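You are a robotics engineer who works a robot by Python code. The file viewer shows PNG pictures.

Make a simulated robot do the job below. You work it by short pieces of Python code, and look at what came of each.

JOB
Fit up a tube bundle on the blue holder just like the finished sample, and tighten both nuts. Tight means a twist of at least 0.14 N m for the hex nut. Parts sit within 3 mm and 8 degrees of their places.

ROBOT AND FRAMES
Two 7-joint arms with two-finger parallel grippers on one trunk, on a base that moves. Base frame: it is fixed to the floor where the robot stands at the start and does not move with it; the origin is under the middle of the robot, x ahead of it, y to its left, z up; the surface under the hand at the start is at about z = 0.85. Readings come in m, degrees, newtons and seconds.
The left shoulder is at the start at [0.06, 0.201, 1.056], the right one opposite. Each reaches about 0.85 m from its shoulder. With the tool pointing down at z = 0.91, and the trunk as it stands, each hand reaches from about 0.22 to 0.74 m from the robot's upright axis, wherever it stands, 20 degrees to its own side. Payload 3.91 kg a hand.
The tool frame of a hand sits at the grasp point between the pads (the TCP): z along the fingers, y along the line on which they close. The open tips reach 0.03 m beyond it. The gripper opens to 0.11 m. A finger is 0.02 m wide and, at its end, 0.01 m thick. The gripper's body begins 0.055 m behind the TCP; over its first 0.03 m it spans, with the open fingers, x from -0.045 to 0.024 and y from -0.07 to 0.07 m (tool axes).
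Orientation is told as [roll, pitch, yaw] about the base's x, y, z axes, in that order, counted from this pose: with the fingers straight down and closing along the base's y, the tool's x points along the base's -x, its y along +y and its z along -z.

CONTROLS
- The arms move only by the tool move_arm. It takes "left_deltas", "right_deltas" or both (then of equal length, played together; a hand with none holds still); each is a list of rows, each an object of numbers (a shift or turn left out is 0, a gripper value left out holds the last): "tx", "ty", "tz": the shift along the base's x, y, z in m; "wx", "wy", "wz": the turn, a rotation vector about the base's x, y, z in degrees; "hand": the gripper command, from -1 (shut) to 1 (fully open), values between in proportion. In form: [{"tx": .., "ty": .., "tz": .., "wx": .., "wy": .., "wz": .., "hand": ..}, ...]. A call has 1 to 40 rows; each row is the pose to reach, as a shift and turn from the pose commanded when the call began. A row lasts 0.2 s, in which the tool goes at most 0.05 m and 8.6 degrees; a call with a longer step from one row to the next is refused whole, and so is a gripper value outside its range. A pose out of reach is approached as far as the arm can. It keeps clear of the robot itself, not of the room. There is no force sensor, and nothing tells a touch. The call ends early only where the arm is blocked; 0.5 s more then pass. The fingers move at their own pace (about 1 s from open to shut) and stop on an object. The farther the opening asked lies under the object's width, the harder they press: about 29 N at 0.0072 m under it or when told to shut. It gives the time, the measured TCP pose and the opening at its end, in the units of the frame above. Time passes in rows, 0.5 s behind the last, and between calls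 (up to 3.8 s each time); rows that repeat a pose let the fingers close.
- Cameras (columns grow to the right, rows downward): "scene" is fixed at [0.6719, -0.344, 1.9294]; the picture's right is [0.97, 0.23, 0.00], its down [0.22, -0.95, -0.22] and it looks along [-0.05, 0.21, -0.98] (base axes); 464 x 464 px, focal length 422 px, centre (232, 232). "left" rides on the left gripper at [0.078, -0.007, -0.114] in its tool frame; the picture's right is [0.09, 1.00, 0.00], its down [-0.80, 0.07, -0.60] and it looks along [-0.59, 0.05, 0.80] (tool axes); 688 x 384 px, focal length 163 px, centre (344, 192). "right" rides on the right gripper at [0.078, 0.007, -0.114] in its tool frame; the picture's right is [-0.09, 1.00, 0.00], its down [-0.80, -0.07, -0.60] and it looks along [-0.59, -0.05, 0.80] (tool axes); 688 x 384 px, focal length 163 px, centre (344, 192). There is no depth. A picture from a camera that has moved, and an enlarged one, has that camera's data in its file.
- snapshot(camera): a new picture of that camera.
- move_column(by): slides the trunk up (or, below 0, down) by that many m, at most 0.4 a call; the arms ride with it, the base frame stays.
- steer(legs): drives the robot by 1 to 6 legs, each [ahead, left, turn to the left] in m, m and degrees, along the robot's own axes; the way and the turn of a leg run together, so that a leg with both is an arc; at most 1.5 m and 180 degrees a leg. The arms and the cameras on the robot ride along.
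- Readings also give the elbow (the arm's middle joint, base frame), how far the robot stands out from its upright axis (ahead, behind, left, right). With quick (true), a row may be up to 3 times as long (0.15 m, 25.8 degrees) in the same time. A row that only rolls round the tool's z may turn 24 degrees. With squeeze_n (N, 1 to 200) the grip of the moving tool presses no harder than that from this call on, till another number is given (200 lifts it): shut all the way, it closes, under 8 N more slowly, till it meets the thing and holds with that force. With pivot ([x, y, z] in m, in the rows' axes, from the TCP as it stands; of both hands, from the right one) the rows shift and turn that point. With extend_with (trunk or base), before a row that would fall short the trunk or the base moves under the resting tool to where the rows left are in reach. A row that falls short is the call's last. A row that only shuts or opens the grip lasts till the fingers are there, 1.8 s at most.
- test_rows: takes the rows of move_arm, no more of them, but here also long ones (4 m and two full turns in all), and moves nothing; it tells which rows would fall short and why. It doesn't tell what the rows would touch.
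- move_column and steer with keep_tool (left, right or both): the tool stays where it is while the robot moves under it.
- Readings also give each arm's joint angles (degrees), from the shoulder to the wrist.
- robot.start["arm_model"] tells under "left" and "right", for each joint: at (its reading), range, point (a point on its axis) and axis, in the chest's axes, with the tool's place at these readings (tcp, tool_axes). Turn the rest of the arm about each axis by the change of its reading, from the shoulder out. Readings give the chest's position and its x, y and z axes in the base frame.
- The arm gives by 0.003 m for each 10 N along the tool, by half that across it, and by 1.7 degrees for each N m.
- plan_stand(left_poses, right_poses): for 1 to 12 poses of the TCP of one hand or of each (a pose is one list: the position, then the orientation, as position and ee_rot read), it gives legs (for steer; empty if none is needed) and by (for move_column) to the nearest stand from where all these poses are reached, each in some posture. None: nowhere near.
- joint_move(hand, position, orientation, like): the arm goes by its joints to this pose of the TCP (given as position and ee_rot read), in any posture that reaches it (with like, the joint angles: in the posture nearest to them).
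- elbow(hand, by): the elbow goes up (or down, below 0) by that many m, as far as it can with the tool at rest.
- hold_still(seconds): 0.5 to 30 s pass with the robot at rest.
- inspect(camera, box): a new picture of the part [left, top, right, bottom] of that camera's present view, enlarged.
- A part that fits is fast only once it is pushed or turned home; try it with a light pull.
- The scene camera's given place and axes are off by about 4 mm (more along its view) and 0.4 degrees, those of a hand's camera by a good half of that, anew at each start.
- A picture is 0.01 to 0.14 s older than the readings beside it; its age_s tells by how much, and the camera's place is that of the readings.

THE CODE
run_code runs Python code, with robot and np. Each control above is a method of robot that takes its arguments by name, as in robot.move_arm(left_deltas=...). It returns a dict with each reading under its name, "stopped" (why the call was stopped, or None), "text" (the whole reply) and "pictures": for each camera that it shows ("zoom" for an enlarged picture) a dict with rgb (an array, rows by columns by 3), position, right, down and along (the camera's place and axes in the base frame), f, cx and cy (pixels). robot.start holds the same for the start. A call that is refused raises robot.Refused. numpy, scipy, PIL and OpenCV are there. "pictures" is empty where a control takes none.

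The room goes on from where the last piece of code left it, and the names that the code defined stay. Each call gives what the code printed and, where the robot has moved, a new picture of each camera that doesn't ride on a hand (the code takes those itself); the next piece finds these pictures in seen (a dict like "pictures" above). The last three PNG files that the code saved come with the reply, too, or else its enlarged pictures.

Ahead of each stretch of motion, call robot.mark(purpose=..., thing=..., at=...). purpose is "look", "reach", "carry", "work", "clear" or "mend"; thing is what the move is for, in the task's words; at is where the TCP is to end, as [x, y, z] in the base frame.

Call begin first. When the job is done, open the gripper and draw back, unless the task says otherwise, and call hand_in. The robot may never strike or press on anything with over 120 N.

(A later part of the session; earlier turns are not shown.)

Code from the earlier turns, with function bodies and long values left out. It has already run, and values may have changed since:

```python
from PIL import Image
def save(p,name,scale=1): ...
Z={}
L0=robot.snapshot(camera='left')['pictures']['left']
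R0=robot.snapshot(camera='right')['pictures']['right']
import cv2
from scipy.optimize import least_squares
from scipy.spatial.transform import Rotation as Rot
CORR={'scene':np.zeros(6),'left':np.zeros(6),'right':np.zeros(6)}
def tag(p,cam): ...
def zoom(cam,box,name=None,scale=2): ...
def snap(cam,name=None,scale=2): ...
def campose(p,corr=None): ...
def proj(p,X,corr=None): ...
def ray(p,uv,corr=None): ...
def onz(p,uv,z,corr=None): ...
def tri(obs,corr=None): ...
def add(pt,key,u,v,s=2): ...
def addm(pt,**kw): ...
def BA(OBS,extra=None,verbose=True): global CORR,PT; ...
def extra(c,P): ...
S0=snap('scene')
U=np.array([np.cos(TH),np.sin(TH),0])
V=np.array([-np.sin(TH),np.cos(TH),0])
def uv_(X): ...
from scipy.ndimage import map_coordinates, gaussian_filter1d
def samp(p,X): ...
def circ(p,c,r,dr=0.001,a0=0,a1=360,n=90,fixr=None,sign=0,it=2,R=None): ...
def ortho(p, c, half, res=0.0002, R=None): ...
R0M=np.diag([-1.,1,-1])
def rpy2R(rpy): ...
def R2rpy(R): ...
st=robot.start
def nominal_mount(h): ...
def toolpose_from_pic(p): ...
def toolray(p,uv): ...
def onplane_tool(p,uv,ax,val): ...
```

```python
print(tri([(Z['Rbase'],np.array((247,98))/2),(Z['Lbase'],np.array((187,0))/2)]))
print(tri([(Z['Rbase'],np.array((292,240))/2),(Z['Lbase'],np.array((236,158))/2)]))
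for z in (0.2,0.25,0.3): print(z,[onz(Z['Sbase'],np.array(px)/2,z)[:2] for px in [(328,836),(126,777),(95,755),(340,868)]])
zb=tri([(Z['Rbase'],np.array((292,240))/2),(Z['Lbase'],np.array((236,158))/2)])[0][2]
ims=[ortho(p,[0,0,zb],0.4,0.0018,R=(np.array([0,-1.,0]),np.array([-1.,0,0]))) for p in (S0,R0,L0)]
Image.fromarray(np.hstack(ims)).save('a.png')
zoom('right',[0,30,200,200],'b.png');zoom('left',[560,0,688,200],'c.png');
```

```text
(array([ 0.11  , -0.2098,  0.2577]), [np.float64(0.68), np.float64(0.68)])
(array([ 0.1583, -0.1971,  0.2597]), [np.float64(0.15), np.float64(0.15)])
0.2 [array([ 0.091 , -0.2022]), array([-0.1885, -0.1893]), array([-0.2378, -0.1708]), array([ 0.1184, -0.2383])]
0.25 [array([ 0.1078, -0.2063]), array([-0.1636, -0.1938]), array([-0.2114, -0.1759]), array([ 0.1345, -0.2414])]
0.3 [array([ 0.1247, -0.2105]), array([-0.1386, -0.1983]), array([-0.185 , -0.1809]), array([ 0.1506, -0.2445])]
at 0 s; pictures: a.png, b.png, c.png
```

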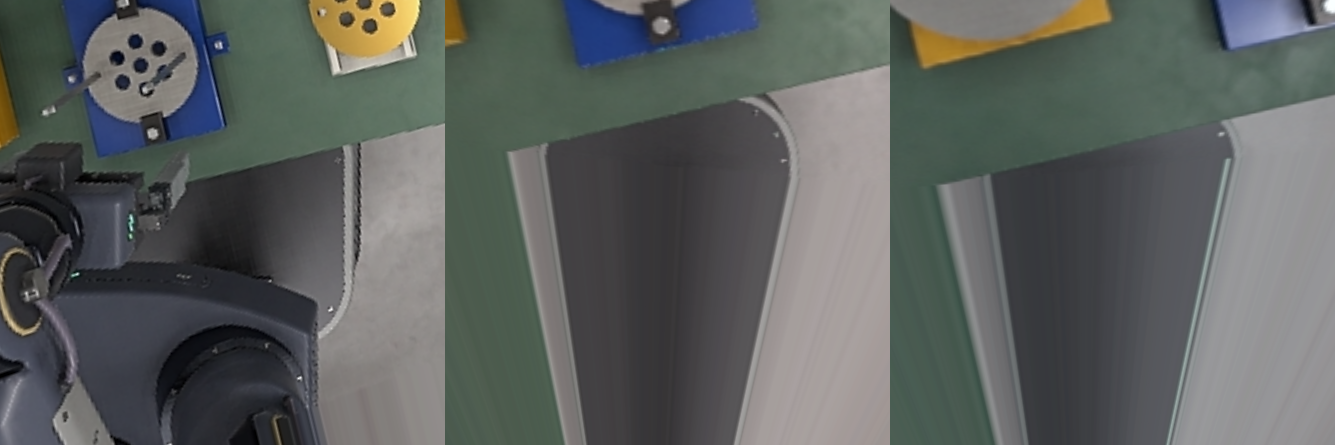

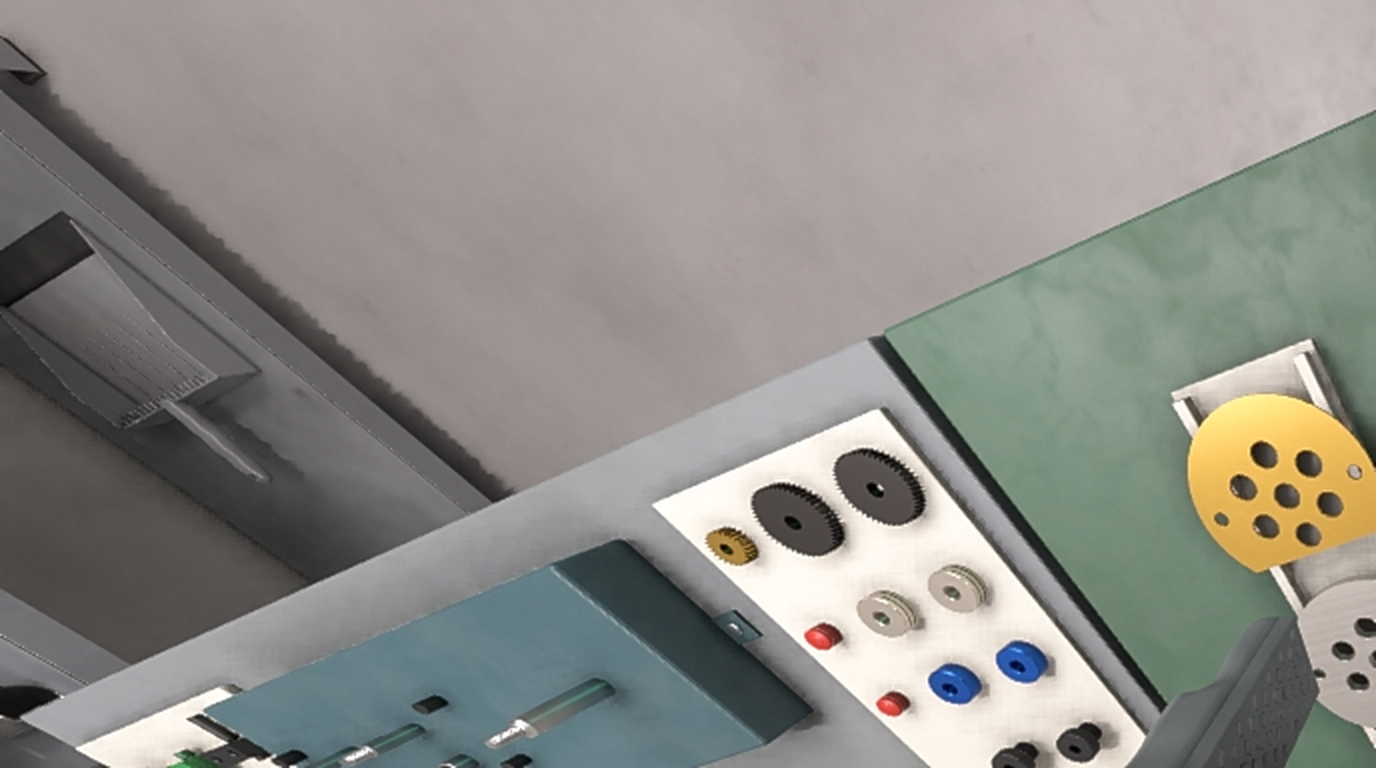

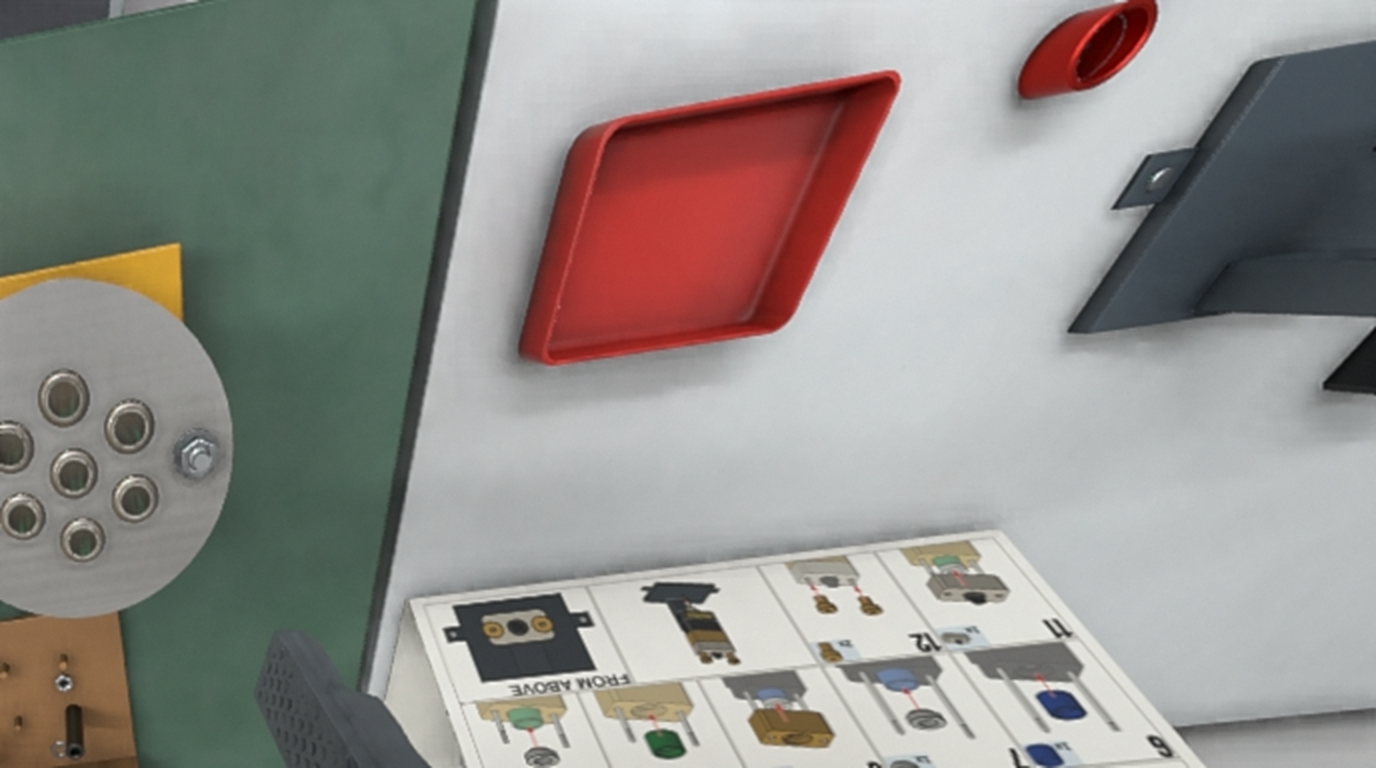

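```python
def show(r):
    print({k:(np.round(v,4).tolist() if not isinstance(v,(str,type(None))) else v) for k,v in r.items() if k in ('stopped','t','left_position','left_ee_rot','left_grip_width','right_position','right_ee_rot','right_grip_width','left_joint angles','right_joint angles','left_elbow','right_elbow','robot x, y, heading','chest position')})
robot.mark(purpose='reach',thing='stand for the tube bundle parts',at=[0.415,0.095,1.268])
r=robot.move_column(by=0.06); show(r)
r=robot.steer(legs=[[0.0375,-0.1724,10.8]]); print(r['text'])
LAST=r
L1=snap('left','a.png');R1=snap('right','b.png')
for p in (L1,R1):
    T,R=toolpose_from_pic(p);print(T,R2rpy(R))
```

```text
{'stopped': None, 't': 1.3, 'left_position': [0.4033, 0.1893, 1.2672], 'left_ee_rot': [0.0, 0.2, 0.0], 'left_grip_width': 0.1098, 'left_joint angles': [-19.5, 9.5, 2.3, 80.9, -19.1, 97.0, 20.7], 'left_elbow': [0.1127, 0.2997, 1.4371], 'right_position': [0.432, -0.1062, 1.3041], 'right_ee_rot': [0.0, 0.1, -0.1], 'right_grip_width': 0.1101, 'right_joint angles': [-49.3, 22.9, -28.5, 64.6, -8.0, 102.6, 20.7], 'right_elbow': [0.144, -0.2135, 1.4429], 'robot x, y, heading': [-0.0019, 0.0026, 0.3], 'chest position': [0.0013, 0.0005, 1.1162]}
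t: 3.1
left_position: [0.4158, 0.0936, 1.268]
left_ee_rot: [0.1, 0.0, 10.6]
left_grip_width: 0.1098
left_joint angles: [-19.6, 9.5, 2.3, 80.7, -19.1, 97.1, 20.7]
left_elbow: [0.1075, 0.1484, 1.4347]
right_position: [0.4993, -0.1911, 1.3051]
right_ee_rot: [0.0, 0.2, 10.7]
right_grip_width: 0.1101
right_joint angles: [-49.2, 23.0, -28.5, 64.4, -8.0, 102.7, 20.7]
right_elbow: [0.2366, -0.3493, 1.4447]
trunk travel left (down, up): [-0.56, 0.03]
robot x, y, heading: [0.0532, -0.1648, 10.7]
stands out: [0.482, 0.287, 0.371, 0.299]
chest position: [0.0541, -0.1667, 1.116]
chest axes: [[0.9828, 0.1847, -0.0016], [-0.1847, 0.9828, 0.0001], [0.0016, 0.0002, 1.0]]
[0.4145 0.0918 1.2691] [-0.016   0.2133 10.6587]
[ 0.4984 -0.1908  1.3039] [ 0.0272  0.2205 10.5443]
at 3 s; pictures: scene, a.png, b.png
```

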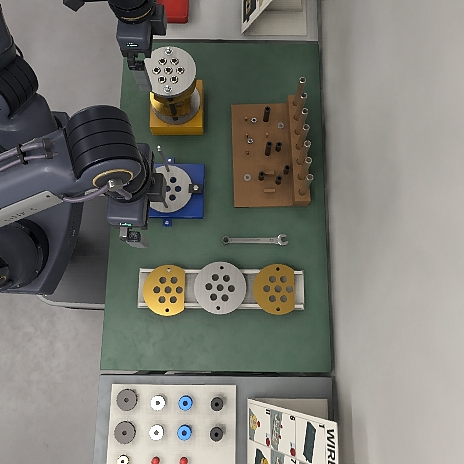

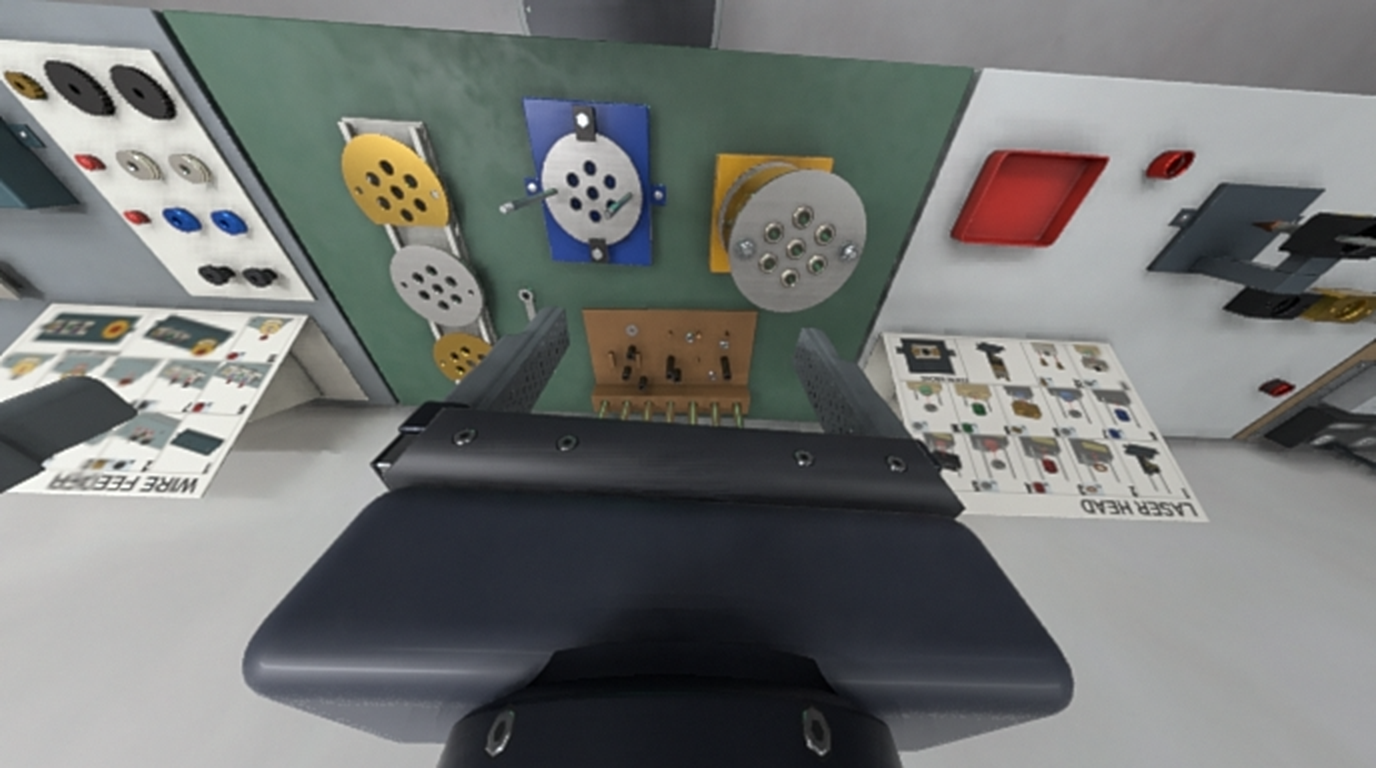

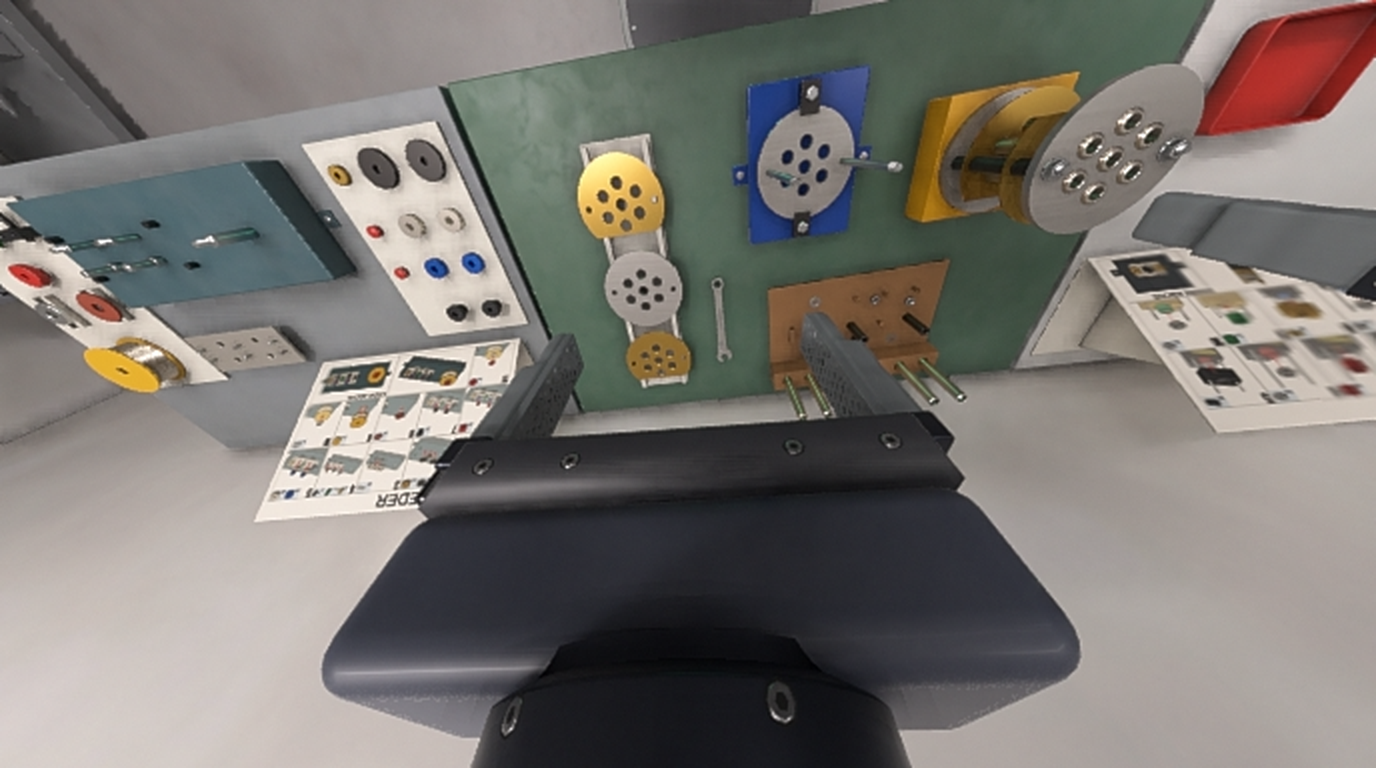

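```python
STOP=1
SC={}   # per stop pose error (6)
for k in Z: Z[k]['stop']=0
for p in (L0,R0,S0): p['stop']=0
def zoom(cam,box,name=None,scale=2):
    p=robot.inspect(camera=cam,box=[float(b) for b in box])['pictures']['zoom']
    p['cam']=cam;p['stop']=STOP
    if name: save(p,name,scale)
    return p
def snap(cam,name=None,scale=2):
    p=robot.snapshot(camera=cam)['pictures'][cam]; p['cam']=cam;p['stop']=STOP
    if name: save(p,name,scale)
    return p
def basepose(p):
    if '_M' not in p:
        M=np.array([p['right'],p['down'],p['along']],float).T
        a,_,b=np.linalg.svd(M); p['_M']=a@b
    return np.array(p['position'],float),p['_M']
def campose(p,corr=None,sc=None):
    c=(corr or CORR)[p['cam']]
    o,M=basepose(p)
    if p['cam']!='scene' and corr is None: c=c+SC.get((p['cam'],p['stop']),0)
    return o+M@c[:3], M@Rot.from_rotvec(c[3:6]).as_matrix()
def zoomon(full,pts,pad=0.012,name=None,minh=None):
    pts=np.atleast_2d(pts); o,M=campose(full)
    dep=(pts-o)@M[:,2]
    if dep.min()<0.03: return None
    uv=proj(full,pts); m=(full['f']*pad/dep)[:,None]
    lo=(uv-m).min(0);hi=(uv+m).max(0); H,Wd=full['rgb'].shape[:2]
    c=(lo+hi)/2; s=max((hi-lo)[0]/Wd,(hi-lo)[1]/H,minh or 1/6)
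    if not(0<c[0]<Wd and 0<c[1]<H): return None
    s=min(s,1); hw=np.array([Wd,H])*s/2; c=np.clip(c,hw,np.array([Wd,H])-hw)
    return zoom(full['cam'],[*(c-hw),*(c+hw)],name)
def edgefit(p,c,r,dr=0.0007,n=72,sign=0,mode='max'):
    c=np.array(c,float); a=np.linspace(0,2*np.pi,n,endpoint=False); d=np.stack([np.cos(a),np.sin(a),0*a],-1)
    H,Wd=p['rgb'].shape[:2]
    for it in range(3):
        rr=np.linspace(r-dr,r+dr,41); X=c+d[:,None]*rr[None,:,None]
        uv=proj(p,X[:,20]); ins=(uv[:,0]>3)&(uv[:,0]<Wd-3)&(uv[:,1]>3)&(uv[:,1]<H-3)
        g=gaussian_filter1d(samp(p,X),1.5,axis=1,order=1,mode='nearest')
        G=np.linalg.norm(g,axis=-1) if sign==0 else np.maximum(sign*g.sum(-1),0)
        j=G.argmax(1); w=G[np.arange(n),j]; ok=ins&(j>1)&(j<39)&(w>0.25)
        if ok.sum()<n*0.3: return c,r,0,9
        P=d[ok,:2]*rr[j[ok],None]
        s=least_squares(lambda x:np.r_[(np.linalg.norm(P-x[:2],axis=1)-x[2])/1e-4,(x[2]-r)/1e-4],[0,0,r],loss='cauchy',x_scale=1e-3)
        c=c+np.r_[s.x[:2],0]
    e=abs(s.fun[:-1])*0.1
    return c,s.x[2],float((e<0.2).sum()/n),float(np.median(e))
def coarse(p,items,rng=0.004,step=0.0004):
    t=np.arange(-rng,rng+1e-9,step); D=np.stack(np.meshgrid(t,t,[0.]),-1).reshape(-1,3); sc=np.zeros(len(D))
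    a=np.linspace(0,2*np.pi,24,endpoint=False); d=np.stack([np.cos(a),np.sin(a),0*a],-1)
    for c,r,sign in items:
        g=samp(p,c+D[:,None]+d*(r+.0005))-samp(p,c+D[:,None]+d*(r-.0005))
        G=np.linalg.norm(g,axis=-1) if sign==0 else sign*g.sum(-1)/1.7
        sc+=np.clip(G,-40,40).sum(1)
    return D[sc.argmax()]
HEX=[np.zeros(2)]+[0.028*np.array([np.cos(a),np.sin(a)]) for a in np.radians(np.arange(0,360,60))]
def platepts(c,yaw,s=0.994):
    Rz=Rot.from_euler('z',yaw,degrees=True).as_matrix()
    return [c+Rz@np.r_[h,0]*s for h in HEX],[c+Rz@np.array([0,y,0])*s for y in (0.05,-0.05)]
LM={};GR={}
def lm(g,name,c,r,sign): LM[name]=dict(c=np.array(c,float),r=r,sign=sign,g=g); GR.setdefault(g,[]).append(name)
for g,c,yaw,R_ in (('bot',PT['h0'],12.83,0.0646),('b1',PT['b1c'],13.16,0.0625),('top',PT['tc'],9.17,0.0645),('b2',PT['b2c'],12.69,0.0625)):
    hs,rs=platepts(c,yaw)
    lm(g,g+'_rim',c,R_,0)
    for i,h in enumerate(hs): lm(g,f'{g}_h{i}',h,0.0089,1)
hs,rs=platepts(PT['s0']-[0,0,0.0035],14.2)
lm('smp','smp_rim',hs[0],0.0645,0)
for i,h in enumerate(hs): lm('smp',f'smp_h{i}',h,0.0105,1)
for k in ('rodL','rodR'): lm(k,k,PT[k],0.0029,0)
for k in ('spA','spB','spC','spD','lgA','lgB'): lm(k,k,PT[k],0.0079,0)
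for k in ('w1','w2'): lm(k,k,PT[k],0.009,0)
for i,(k,px) in enumerate([('Sp3',(501,131)),('Sp3',(516,338)),('Sp3',(532,546)),('Sp3',(548,758)),('Sk',(557,105)),('Sk',(573,311)),('Sk',(588,521))]):
    lm(f't{i+1}',f't{i+1}',onz(Z[k],np.array(px)/2,PT['t1'][2]),0.0061,1)
def measure(full,groups,rng=0.003,pics=None):
    out=[]
    for g in groups:
        ns=GR[g]; pts=np.array([LM[n]['c'] for n in ns]); big=max(LM[n]['r'] for n in ns)
        a=np.linspace(0,2*np.pi,12); ring=pts[0]+big*np.stack([np.cos(a),np.sin(a),0*a],-1)
        p=pics[g] if pics else zoomon(full,ring,0.005)
        if p is None: continue
        D=coarse(p,[(LM[n]['c'],LM[n]['r'],LM[n]['sign']) for n in ns],rng)
        for n in ns:
            L=LM[n]; c,r,fr,e=edgefit(p,L['c']+D,L['r'],sign=L['sign'])
            out.append(dict(n=n,p=p,uv=proj(p,c),c=c,r=r,fr=fr,e=e))
    return out
def sheet(ms,name,half=0.014,res=0.0002,ncol=10):
    T=[]
    for m in ms:
        if m['r']>0.03: continue
        im=np.ascontiguousarray(ortho(m['p'],m['c'],half,res)); N=im.shape[0]
        for a in np.linspace(0,2*np.pi,24,endpoint=False): im[int(N/2+m['r']/res*np.sin(a)),int(N/2+m['r']/res*np.cos(a))]=(255,0,0)
        cv2.putText(im,f"{m['n']} {m['fr']:.2f}",(2,11),0,0.4,(255,255,0),1); T.append(im)
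    while len(T)%ncol: T.append(T[0]*0)
    Image.fromarray(np.vstack([np.hstack(T[i:i+ncol]) for i in range(0,len(T),ncol)])).save(name)
L1=snap('left');R1=snap('right');S1=snap('scene')
mL=measure(L1,list(GR),0.005);mR=measure(R1,list(GR),0.005);mS=measure(S1,list(GR))
sheet(mL,'a.png');sheet(mR,'b.png');sheet(mS,'c.png')
for ms in (mL,mR,mS): print([(m['n'],round(m['r']*1000,2),round(m['fr'],2),np.round((m['c']-LM[m['n']]['c'])[:2]*1000,1).tolist()) for m in ms if m['n'].endswith(('rim','h0','rodL','rodR'))])
```

```text
[('bot_rim', np.float64(64.98), 0.82, [-0.1, -3.5]), ('bot_h0', np.float64(9.06), 0.96, [-0.1, -3.5]), ('b1_rim', np.float64(62.88), 0.78, [0.2, -4.8]), ('b1_h0', np.float64(8.83), 0.78, [0.2, -4.9]), ('top_rim', np.float64(64.89), 0.81, [1.1, -4.7]), ('top_h0', np.float64(9.04), 0.69, [1.2, -4.8]), ('b2_rim', np.float64(62.8), 0.35, [1.1, -4.4]), ('b2_h0', np.float64(8.37), 0.69, [0.6, -4.2]), ('smp_rim', np.float64(65.02), 0.97, [-0.1, -2.1]), ('smp_h0', np.float64(10.11), 0.99, [-0.1, -2.1]), ('rodL', np.float64(3.03), 0.79, [-0.3, -3.2]), ('rodR', np.float64(3.0), 1.0, [-0.0, -3.9])]
[('bot_rim', np.float64(64.81), 0.82, [-0.0, 0.6]), ('bot_h0', np.float64(8.53), 0.71, [0.1, 0.0]), ('b1_rim', np.float64(62.76), 0.76, [0.3, -0.7]), ('b1_h0', np.float64(8.86), 0.99, [0.3, -0.7]), ('top_rim', np.float64(64.72), 0.86, [0.9, -0.5]), ('top_h0', np.float64(9.02), 0.78, [1.0, -0.5]), ('b2_rim', np.float64(62.67), 0.54, [1.0, -0.4]), ('b2_h0', np.float64(8.46), 0.67, [0.4, -0.2]), ('smp_rim', np.float64(64.82), 0.76, [-0.2, 1.8]), ('smp_h0', np.float64(10.25), 0.6, [-0.2, 2.0]), ('rodL', np.float64(2.99), 1.0, [-0.3, 1.1]), ('rodR', np.float64(3.07), 0.51, [-0.7, -4.2])]
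[('bot_rim', np.float64(64.58), 0.67, [-0.0, 0.3]), ('bot_h0', np.float64(9.04), 0.61, [0.1, 0.3]), ('b1_rim', np.float64(62.49), 0.75, [0.4, -0.2]), ('b1_h0', np.float64(8.84), 1.0, [0.3, -0.2]), ('top_rim', np.float64(64.48), 0.97, [0.4, -0.1]), ('top_h0', np.float64(9.06), 0.92, [0.4, -0.2]), ('b2_rim', np.float64(62.46), 0.65, [0.2, -0.3]), ('b2_h0', np.float64(8.8), 0.71, [0.3, -0.3]), ('smp_rim', np.float64(64.65), 0.75, [-0.0, -0.1]), ('smp_h0', np.float64(10.11), 1.0, [-0.0, -0.1]), ('rodL', np.float64(2.97), 1.0, [-0.2, -0.0]), ('rodR', np.float64(2.98), 0.28, [-3.8, 1.9])]
at 3 s; pictures: a.png, b.png, c.png
```

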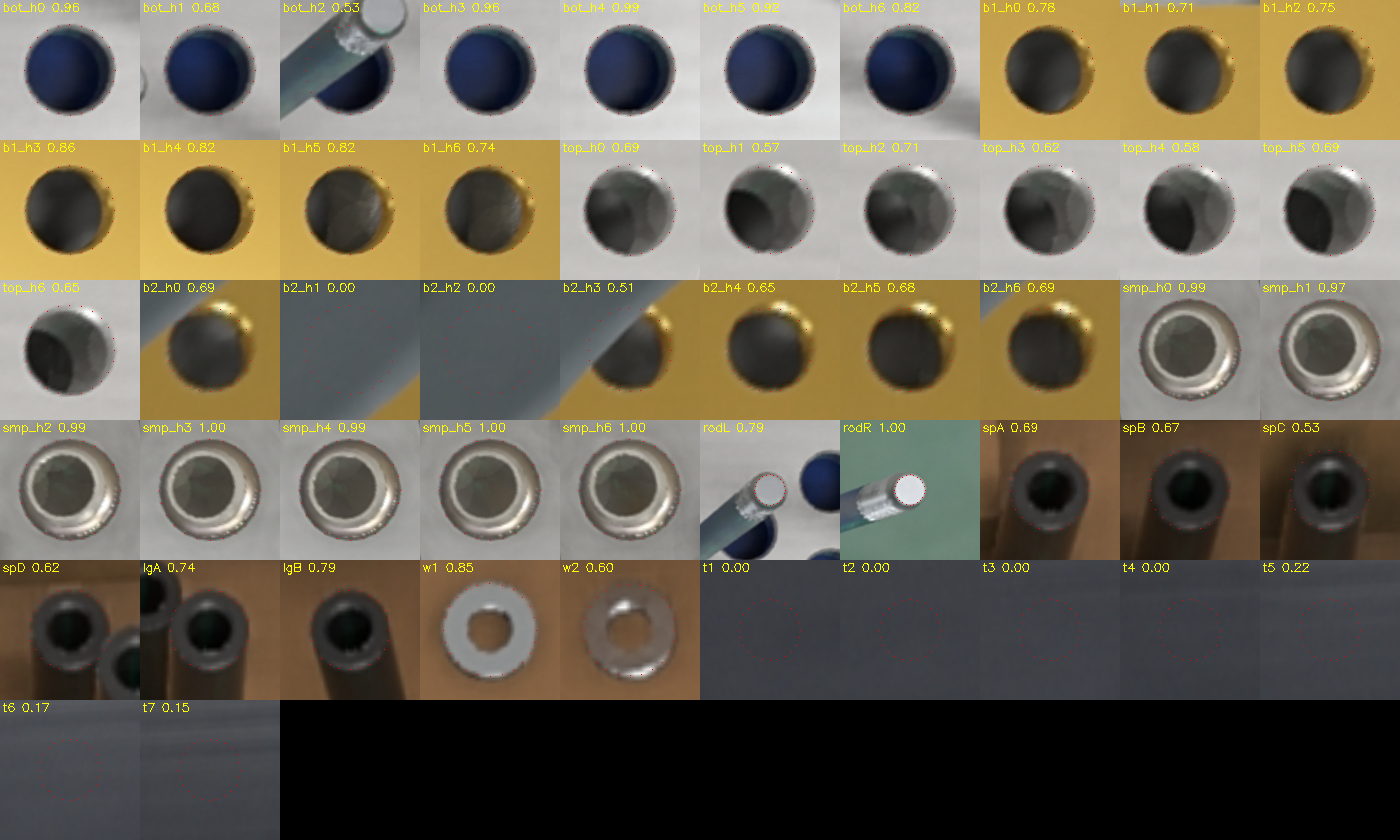

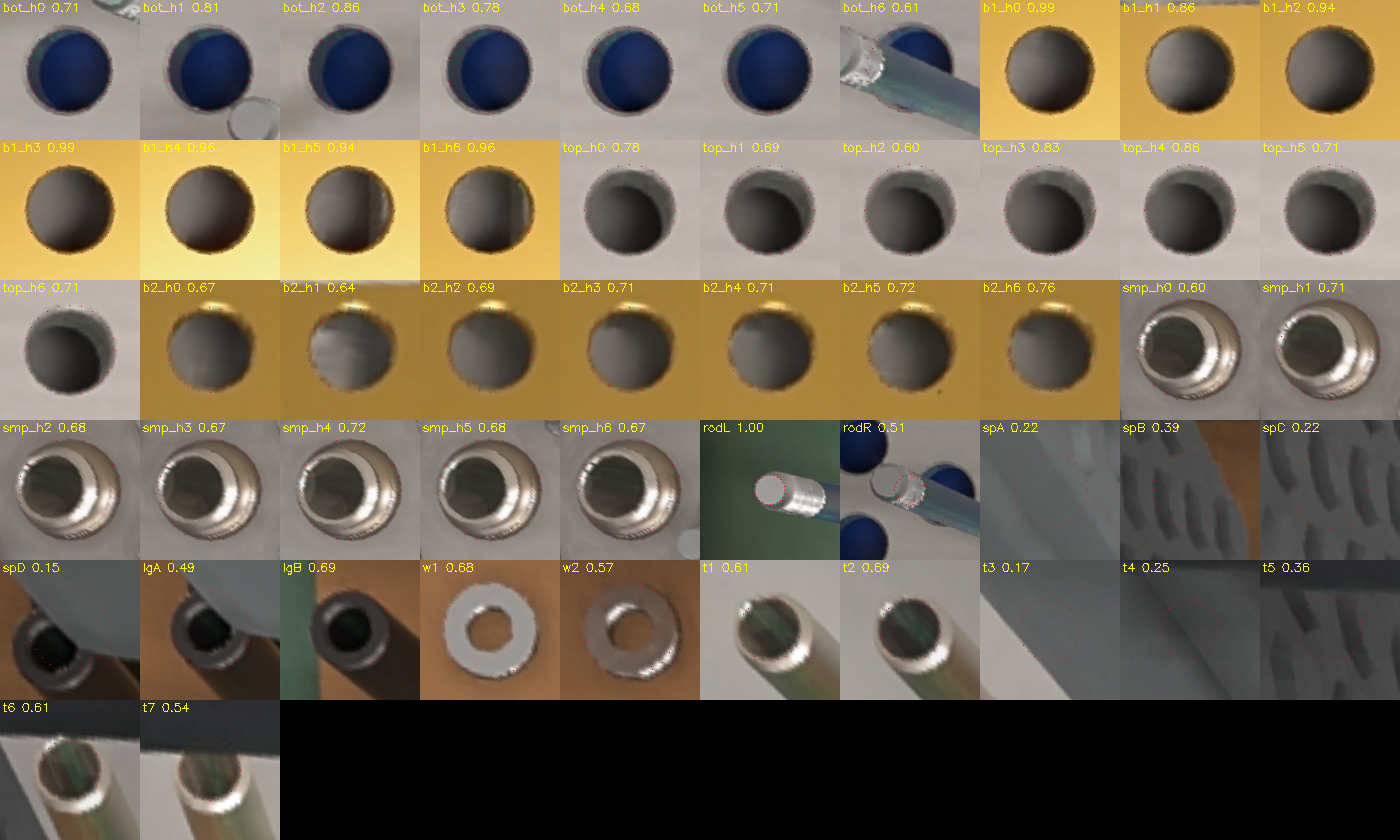

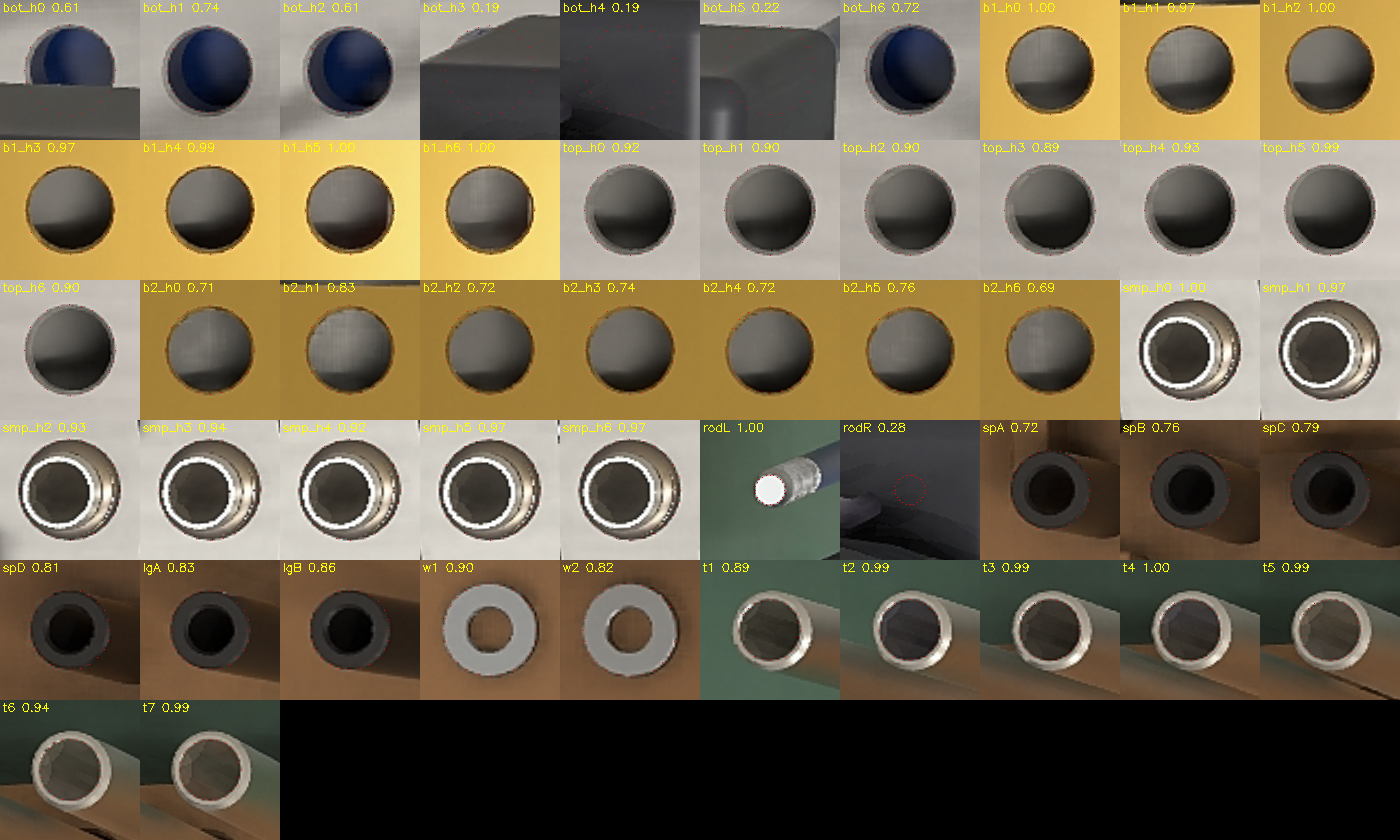

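```python
def good(ms,th=0.58): return [m for m in ms if m['fr']>=th]
MS=good(mL)+good(mR)+good(mS)
kit=['spA','spB','spC','spD','lgA','lgB','w1','w2']
MS+=good(measure(None,['bot','rodL','rodR','smp','b1','top']+kit,pics=dict(bot=Z['Lb'],rodL=Z['Lb'],rodR=Z['Lb'],smp=Z['Ls'],b1=Z['Lp'],top=Z['Lp'],**{k:Z['Lk'] for k in kit})))
MS+=good(measure(None,['bot','rodL','rodR','smp','b1','top','b2','spA','spB','spC','lgB','w1','w2','t1'],pics=dict(bot=Z['Rb'],rodL=Z['Rb'],rodR=Z['Rb'],smp=Z['Rs'],b1=Z['Rp'],top=Z['Rp'],b2=Z['Rp'],**{k:Z['Rf1'] for k in kit+['t1']})))
MS+=good(measure(None,['bot','rodL','rodR'],pics=dict(bot=Z['Sb'],rodL=Z['Sb'],rodR=Z['Sb'])))
PL={'bot':np.r_[PT['h0'],12.83],'b1':np.r_[PT['b1c'],13.16],'top':np.r_[PT['tc'],9.17],'b2':np.r_[PT['b2c'],12.69],'smp':np.r_[LM['smp_rim']['c'],14.2]}
for g,R_ in (('bot',.065),('top',.065),('smp',.065),('b1',.063),('b2',.063)): LM[g+'_rim']['r']=R_
for n in LM:
    if n.startswith(('bot_h','top_h')): LM[n]['r']=0.00905
    if n.startswith('smp_h'): LM[n]['r']=0.01015
for n in ('rodL','rodR'): LM[n]['r']=0.003
RODH=0.150
def lmpos(n,PLs,SG,rodh):
    g=n.split('_')[0]
    if n in ('rodL','rodR'): q=PLs['bot']; loc=np.array([0,0.05 if n=='rodL' else -0.05,rodh])
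    elif g in PLs: q=PLs[g]; loc=np.zeros(3) if n.endswith('rim') else np.r_[HEX[int(n[-1])],0]
    else: return SG[n]
    a=np.radians(q[3]); return q[:3]+np.array([np.cos(a)*loc[0]-np.sin(a)*loc[1],np.sin(a)*loc[0]+np.cos(a)*loc[1],loc[2]])
from scipy.sparse import lil_matrix
EXTRA=[]
def BA2(verbose=True):
    global CORR,RODH
    cams=['scene','left','right']; stops=sorted({(m['p']['cam'],m['p']['stop']) for m in MS if m['p']['cam']!='scene'})
    sg=[n for n in LM if n.split('_')[0] not in PL and n not in ('rodL','rodR')]; pl=list(PL)
    x0=np.concatenate([CORR[c] for c in cams]+[SC.get(s,np.zeros(6)) for s in stops]+[PL[g]*[1,1,1,.001] for g in pl]+[LM[n]['c'] for n in sg]+[[RODH]])
    sig={'scene':np.r_[.003,.003,.006,[np.radians(.3)]*3],'left':np.r_[.002,.002,.003,[np.radians(.2)]*3],'right':np.r_[.002,.002,.003,[np.radians(.2)]*3]}
    ss=np.r_[[.0008]*3,[np.radians(.06)]*3]
    O=np.array([basepose(m['p'])[0] for m in MS]);Mm=np.array([basepose(m['p'])[1] for m in MS])
    xy=np.array([(m['uv']-[m['p']['cx'],m['p']['cy']])/m['p']['f'] for m in MS])
    ci=np.array([cams.index(m['p']['cam']) for m in MS]); si=np.array([stops.index((m['p']['cam'],m['p']['stop'])) if m['p']['cam']!='scene' else len(stops) for m in MS])
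    names=sorted({m['n'] for m in MS}); ni=np.array([names.index(m['n']) for m in MS])
    sd=np.array([0.00006 if m['n'].endswith('rim') else 0.0001 if m['n'].startswith('rod') else 0.0002 for m in MS])
    def un(x):
        i=18+6*len(stops); j=i+4*len(pl)
        return x[:18].reshape(3,6),x[18:i].reshape(-1,6),{g:x[i+4*k:i+4*k+4]*[1,1,1,1000] for k,g in enumerate(pl)},{n:x[j+3*k:j+3*k+3] for k,n in enumerate(sg)},x[-1]
    def res(x):
        C,S,P,G,rh=un(x); X=np.array([lmpos(n,P,G,rh) for n in names])[ni]
        c=C[ci]+np.vstack([S,np.zeros(6)])[si]
        q=np.einsum('nij,ni->nj',Mm,X-O)-c[:,:3]; q=Rot.from_rotvec(c[:,3:]).apply(q,inverse=True)
        r=(q[:,:2]-xy*q[:,2:])/sd[:,None]/np.sqrt(1+(xy**2).sum(1))[:,None]
        r=np.sign(r)*np.sqrt(2*4*np.log1p(r**2/8))
        ex=[(G[a][2]-G['spA'][2]-d)/1e-4 for a,d in (('spB',0),('spC',0),('spD',0),('lgA',.03),('lgB',.03))]+[(G['w1'][2]-G['w2'][2])/1e-4,(P['b1'][2]-P['b2'][2])/1e-4]+[(G[f't{i}'][2]-G['t1'][2])/1e-4 for i in range(2,8)]
        return np.concatenate([r.ravel(),(C/np.array([sig[k] for k in cams])).ravel(),(S/ss).ravel(),ex]+[(G[n]-LM[n]['c'])/0.02 for n in sg]+[e(C,dict(zip(stops,S))) for e in EXTRA])
    s=least_squares(res,x0,x_scale=1e-3,max_nfev=30)
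    C,S,P,G,RODH=un(s.x); CORR=dict(zip(cams,C)); SC.update(dict(zip(stops,S))); PL.update(P)
    for n in LM: LM[n]['c']=lmpos(n,P,G,RODH)
    if verbose:
        print('rms',np.sqrt(np.mean(s.fun[:2*len(MS)]**2)),'rodh',RODH)
        for c in cams: print(c,CORR[c][:3]*1000,np.degrees(CORR[c][3:]))
        for k in stops: print(k,SC[k][:3]*1000,np.degrees(SC[k][3:]))
        for g in PL: print(g,PL[g],uv_(PL[g][:3]))
        for n in sg: print(n,LM[n]['c'],uv_(LM[n]['c']))
BA2()
```

```text
rms 0.5836762905739239 rodh 0.1507253508139397
scene [ 2.4285  1.7634 -3.7118] [ 0.1375  0.0644 -0.117 ]
left [1.0559 0.3812 2.0433] [-0.0905 -0.0396 -0.1377]
right [-1.3592 -1.1651 -3.1502] [-0.0137 -0.0798  0.1695]
('left', 0) [-0.6076 -0.1292 -0.8323] [-0.0041 -0.0404 -0.0312]
('left', 1) [0.7764 0.1895 0.9773] [-0.0041  0.0369  0.0188]
('right', 0) [ 0.2372 -0.0833 -0.2843] [-0.0085 -0.0075 -0.0106]
('right', 1) [-0.454  -0.1031  0.0607] [0.0073 0.0004 0.0259]
bot [ 0.4282 -0.0362  0.8768 12.84  ] [ 0.4094 -0.1303  0.8768]
b1 [ 0.4993 -0.2911  0.8735 13.1188] [ 0.4222 -0.3947  0.8735]
top [ 0.6247 -0.2559  0.8805  8.9729] [ 0.5523 -0.3882  0.8805]
b2 [ 0.766  -0.2249  0.8733 12.4909] [ 0.6969 -0.3894  0.8733]
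smp [ 0.3926  0.1965  1.0476 14.0577] [0.4265 0.1044 1.0476]
spA [0.6612 0.0568 0.8884] [ 0.6573 -0.0915  0.8884]
spB [0.708  0.0562 0.8884] [ 0.7028 -0.1024  0.8884]
spC [0.7226 0.0897 0.8884] [ 0.7245 -0.073   0.8884]
spD [0.6878 0.1491 0.8884] [ 0.7037 -0.0074  0.8884]
lgA [0.6626 0.1302 0.9184] [ 0.675  -0.0202  0.9184]
lgB [0.6367 0.2267 0.9184] [0.6712 0.0797 0.9184]
w1 [0.625  0.0493 0.8607] [ 0.6203 -0.0907  0.8607]
w2 [0.6807 0.2189 0.8607] [0.7123 0.0623 0.8607]
t1 [0.7072 0.2725 1.0089] [0.75   0.1086 1.0089]
t2 [0.7181 0.2319 1.0089] [0.7516 0.0666 1.0089]
t3 [0.729  0.1912 1.0089] [0.7533 0.0246 1.0089]
t4 [0.7399 0.1507 1.0089] [ 0.7549 -0.0174  1.0089]
t5 [0.7508 0.1101 1.0089] [ 0.7565 -0.0594  1.0089]
t6 [0.7617 0.0696 1.0089] [ 0.7582 -0.1012  1.0089]
t7 [0.7726 0.029  1.0089] [ 0.7598 -0.1433  1.0089]
at 3 s; pictures: none, as the robot has not moved
```

```python
from scipy.spatial.transform import Slerp
def Rz(a): return Rot.from_euler('z',a,degrees=True).as_matrix()
def ori(yaw,lean=0):   # lean>0: fingers point ahead (away from the camera side)
    return Rz(yaw)@Rot.from_euler('y',-lean,degrees=True).as_matrix()@R0M
def toolpose(p):
    o,M=basepose(p); s=SC.get((p['cam'],p['stop']),np.zeros(6))
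    o=o+M@s[:3]; M=M@Rot.from_rotvec(s[3:]).as_matrix(); t,Mm=nominal_mount(p['cam'])
    R=M@Mm.T; return o-R@t,R
CMD={}
for h,p in (('left',L1),('right',R1)):
    T,R=toolpose(p); CMD[h]=[(T+np.array(LAST[h+'_position']))/2,R]; print(h,T,R2rpy(R),LAST[h+'_position'])
def hcmd(w): return float(np.clip(2*w/0.11-1,-1,1))
def ang(A,B): return np.degrees(Rot.from_matrix(B@A.T).magnitude())
def interp(A,B,s): return Rot.from_rotvec(Rot.from_matrix(B@A.T).as_rotvec()*s).as_matrix()@A
def traj(h,wps,vmax=0.042,wmax=8.0,blend=0.03,start=None,acc=0.5):
    """wps: dicts T,R,w(opening to be reached on that leg),v(step per row),b(blend radius). Returns [(T,R,w)]"""
    T0,R0_=start or CMD[h]; P=[(np.array(T0),R0_)]
    for w in wps: P.append((np.array(w.get('T',P[-1][0]),float),w.get('R',P[-1][1])))
    pts=[];leg=[]
    for i in range(len(wps)):
        for s in np.linspace(0,1,100,endpoint=False): pts.append([P[i][0]+(P[i+1][0]-P[i][0])*s,interp(P[i][1],P[i+1][1],s)]);leg.append(i)
    pts.append(list(P[-1]));leg.append(len(wps)-1)
    for i in range(1,len(wps)):   # round the corners
        b=wps[i-1].get('b',blend); la=np.linalg.norm(P[i][0]-P[i-1][0]); lb=np.linalg.norm(P[i+1][0]-P[i][0])
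        if b<=0 or la<1e-6 or lb<1e-6: continue
        na=int(100*min(.49,b/la)); nb=int(100*min(.49,b/lb))
        if na<2 or nb<2: continue
        A=pts[100*i-na][0].copy();B=pts[100*i+nb][0].copy()
        for k in range(-na,nb+1):
            s=0.5+0.5*(k/na if k<0 else k/nb); pts[100*i+k][0]=(1-s)**2*A+2*s*(1-s)*P[i][0]+s*s*B
    dl=np.array([max(np.linalg.norm(pts[k+1][0]-pts[k][0])/vmax,ang(pts[k][1],pts[k+1][1])/wmax,1e-6) for k in range(len(pts)-1)])
    cap=np.array([wps[l].get('v',vmax)/vmax for l in leg]); sp=cap.copy(); sp[0]=min(sp[0],.3); sp[-1]=min(sp[-1],.2)
    for k in range(1,len(sp)): sp[k]=min(sp[k],np.sqrt(sp[k-1]**2+2*acc*dl[k-1]))
    for k in range(len(sp)-2,-1,-1): sp[k]=min(sp[k],np.sqrt(sp[k+1]**2+2*acc*dl[k]))
    t=np.r_[0,np.cumsum(dl/((sp[1:]+sp[:-1])/2))]; n=max(1,int(np.ceil(t[-1]))); out=[]
    for tt in np.linspace(0,t[-1],n+1)[1:]:
        k=min(np.searchsorted(t,tt,side='right')-1,len(t)-2); s=(tt-t[k])/(t[k+1]-t[k])
        w=None
        for l in range(leg[k]+1): w=wps[l].get('w',w)
        out.append((pts[k][0]*(1-s)+pts[k+1][0]*s,interp(pts[k][1],pts[k+1][1],s),w))
    return out
def torows(h,tr):
    T0,R0_=CMD[h]; rows=[]
    for T,R,w in tr:
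        d=T-T0; rv=np.degrees(Rot.from_matrix(R@R0_.T).as_rotvec())
        row=dict(tx=d[0],ty=d[1],tz=d[2],wx=rv[0],wy=rv[1],wz=rv[2]); row={k:round(float(v),6) for k,v in row.items()}
        if w is not None: row['hand']=hcmd(w)
        rows.append(row)
    return rows
def go(left=None,right=None,**kw):
    global STOP,LAST
    trs={h:list(t) for h,t in (('left',left),('right',right)) if t}
    n=max(len(t) for t in trs.values())
    for t in trs.values(): t+= [t[-1]]*(n-len(t))
    for i in range(0,n,40):
        r=robot.move_arm(**{h+'_deltas':torows(h,t[i:i+40]) for h,t in trs.items()},**kw)
        STOP+=1; LAST=r
        for h,t in trs.items(): CMD[h]=list(t[i:i+40][-1][:2])
        bad=r['stopped'] or any(np.linalg.norm(np.array(r[h+'_position'])-CMD[h][0])>0.009 for h in trs)
        if bad: print('!!!',r['text']); raise RuntimeError('move fell short')
    for h in trs:
        print(f"t={r['t']} rows={n} {h}: err mm",np.round((np.array(r[h+'_position'])-CMD[h][0])*1000,1),'deg',np.round(np.degrees(Rot.from_matrix(rpy2R(r[h+'_ee_rot'])@CMD[h][1].T).as_rotvec()),2),'w',r[h+'_grip_width'],'elbow',np.round(uv_(np.array(r[h+'_elbow'])),3),'q',r[h+'_joint angles'],'chest z',r['chest position'][2])
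    return r
def test(left=None,right=None):
    r=robot.test_rows(**{h+'_deltas':torows(h,t) for h,t in (('left',left),('right',right)) if t}); print(r['text'][:600]); return r
def tcp_for(G,R,d=0.03,x=0): # G lies d before the tips on the tool axis, x along tool x
    return np.array(G)-R@np.array([x,0,0.03-d])
YB=15.05; YH=PL['bot'][3]
rodL=LM['rodL']['c'];rodR=LM['rodR']['c']
def P_(n,dz,R,d=0.014): return (tcp_for(LM[n]['c']+[0,0,dz],R,d),R,None)
up=lambda q,dz:(q[0]+[0,0,dz],q[1],None)
for n,lean in (('spA',15),('spB',15),('lgA',10),('lgB',10),('spC',30),('spD',30),('t1',28),('t7',28),('w1',0),('w2',0)):
    q=P_(n,0,ori(YB,lean)); print(n); test(left=[up(q,0.06),q])
```

```text
left [0.415  0.0928 1.2684] [ 0.0251  0.2128 10.6655] [0.4158, 0.0936, 1.268]
right [ 0.4984 -0.1913  1.3038] [ 0.0434  0.2264 10.5237] [0.4993, -0.1911, 1.3051]
spA
every row is in reach
spB
every row is in reach
lgA
every row is in reach
lgB
every row is in reach
spC
every row is in reach
spD
every row is in reach
t1
every row is in reach
t7
every row is in reach
w1
every row is in reach
w2
every row is in reach
at 3 s; pictures: scene
```

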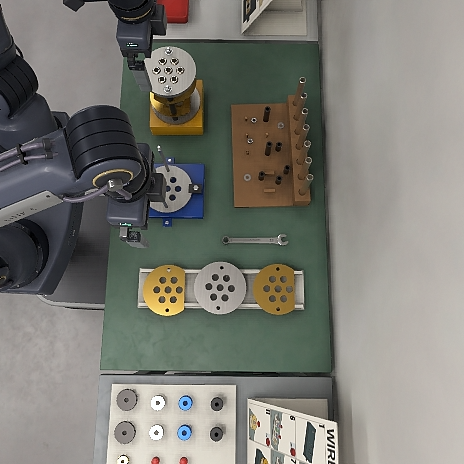

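```python
def overlay(p,curves,name,scale=2,col=(255,0,0)):
    im=cv2.resize(np.asarray(p['rgb']).astype(np.uint8),None,fx=scale,fy=scale,interpolation=cv2.INTER_CUBIC)
    for c in curves:
        for u,v in proj(p,np.atleast_2d(c))*scale:
            if abs(u)<5000 and abs(v)<5000: cv2.circle(im,(int(u),int(v)),1,col,-1)
    Image.fromarray(im).save(name)
def ring(c,r,n=60,R=np.eye(3)):
    a=np.linspace(0,2*np.pi,n,endpoint=False); return np.asarray(c)+r*np.stack([np.cos(a),np.sin(a),0*a],-1)@R.T
def bafl(c,yaw):
    q=ring(np.zeros(3),0.063,120); q[:,0]=np.minimum(q[:,0],0.0414); return c+q@Rz(yaw).T
c=PL['smp'][:3];y=PL['smp'][3]
cur=[ring(c,0.065),ring(c-[0,0,.01],0.065),bafl(c-[0,0,.040],y+180),bafl(c-[0,0,.103],y),ring(c-[0,0,.136],0.065)]
overlay(zoom('right',[450,25,610,125]),cur,'a.png');overlay(Z['Ss2'],cur,'b.png')
qs=[(tcp_for(PL[g][:3]-0.0108*U,ori(PL[g][3]+s),0.008),ori(PL[g][3]+s),None) for g,s in (('b1',90),('b2',90))]
qs+=[(tcp_for(PL['bot'][:3]+[0,0,z],ori(YH+s),0.008),ori(YH+s),None) for z,s in ((0.04,90),(0.1,-90))]
for q in qs: test(right=[up(q,0.15),q])
for lean,yaw,z in ((15,0,0.96),(15,-20,0.96),(30,-20,0.99),(30,0,0.99)):
    for rod in (rodL,rodR):
        q=(tcp_for(np.r_[rod[:2],z],ori(yaw,lean),0.014),ori(yaw,lean),None); test(left=[up(q,0.1),q])
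```

```text
every row is in reach
every row is in reach
every row is in reach
every row is in reach
every row is in reach
every row is in reach
every row is in reach
every row is in reach
every row is in reach
every row is in reach
every row is in reach
every row is in reach
at 3 s; pictures: scene, a.png, b.png
```

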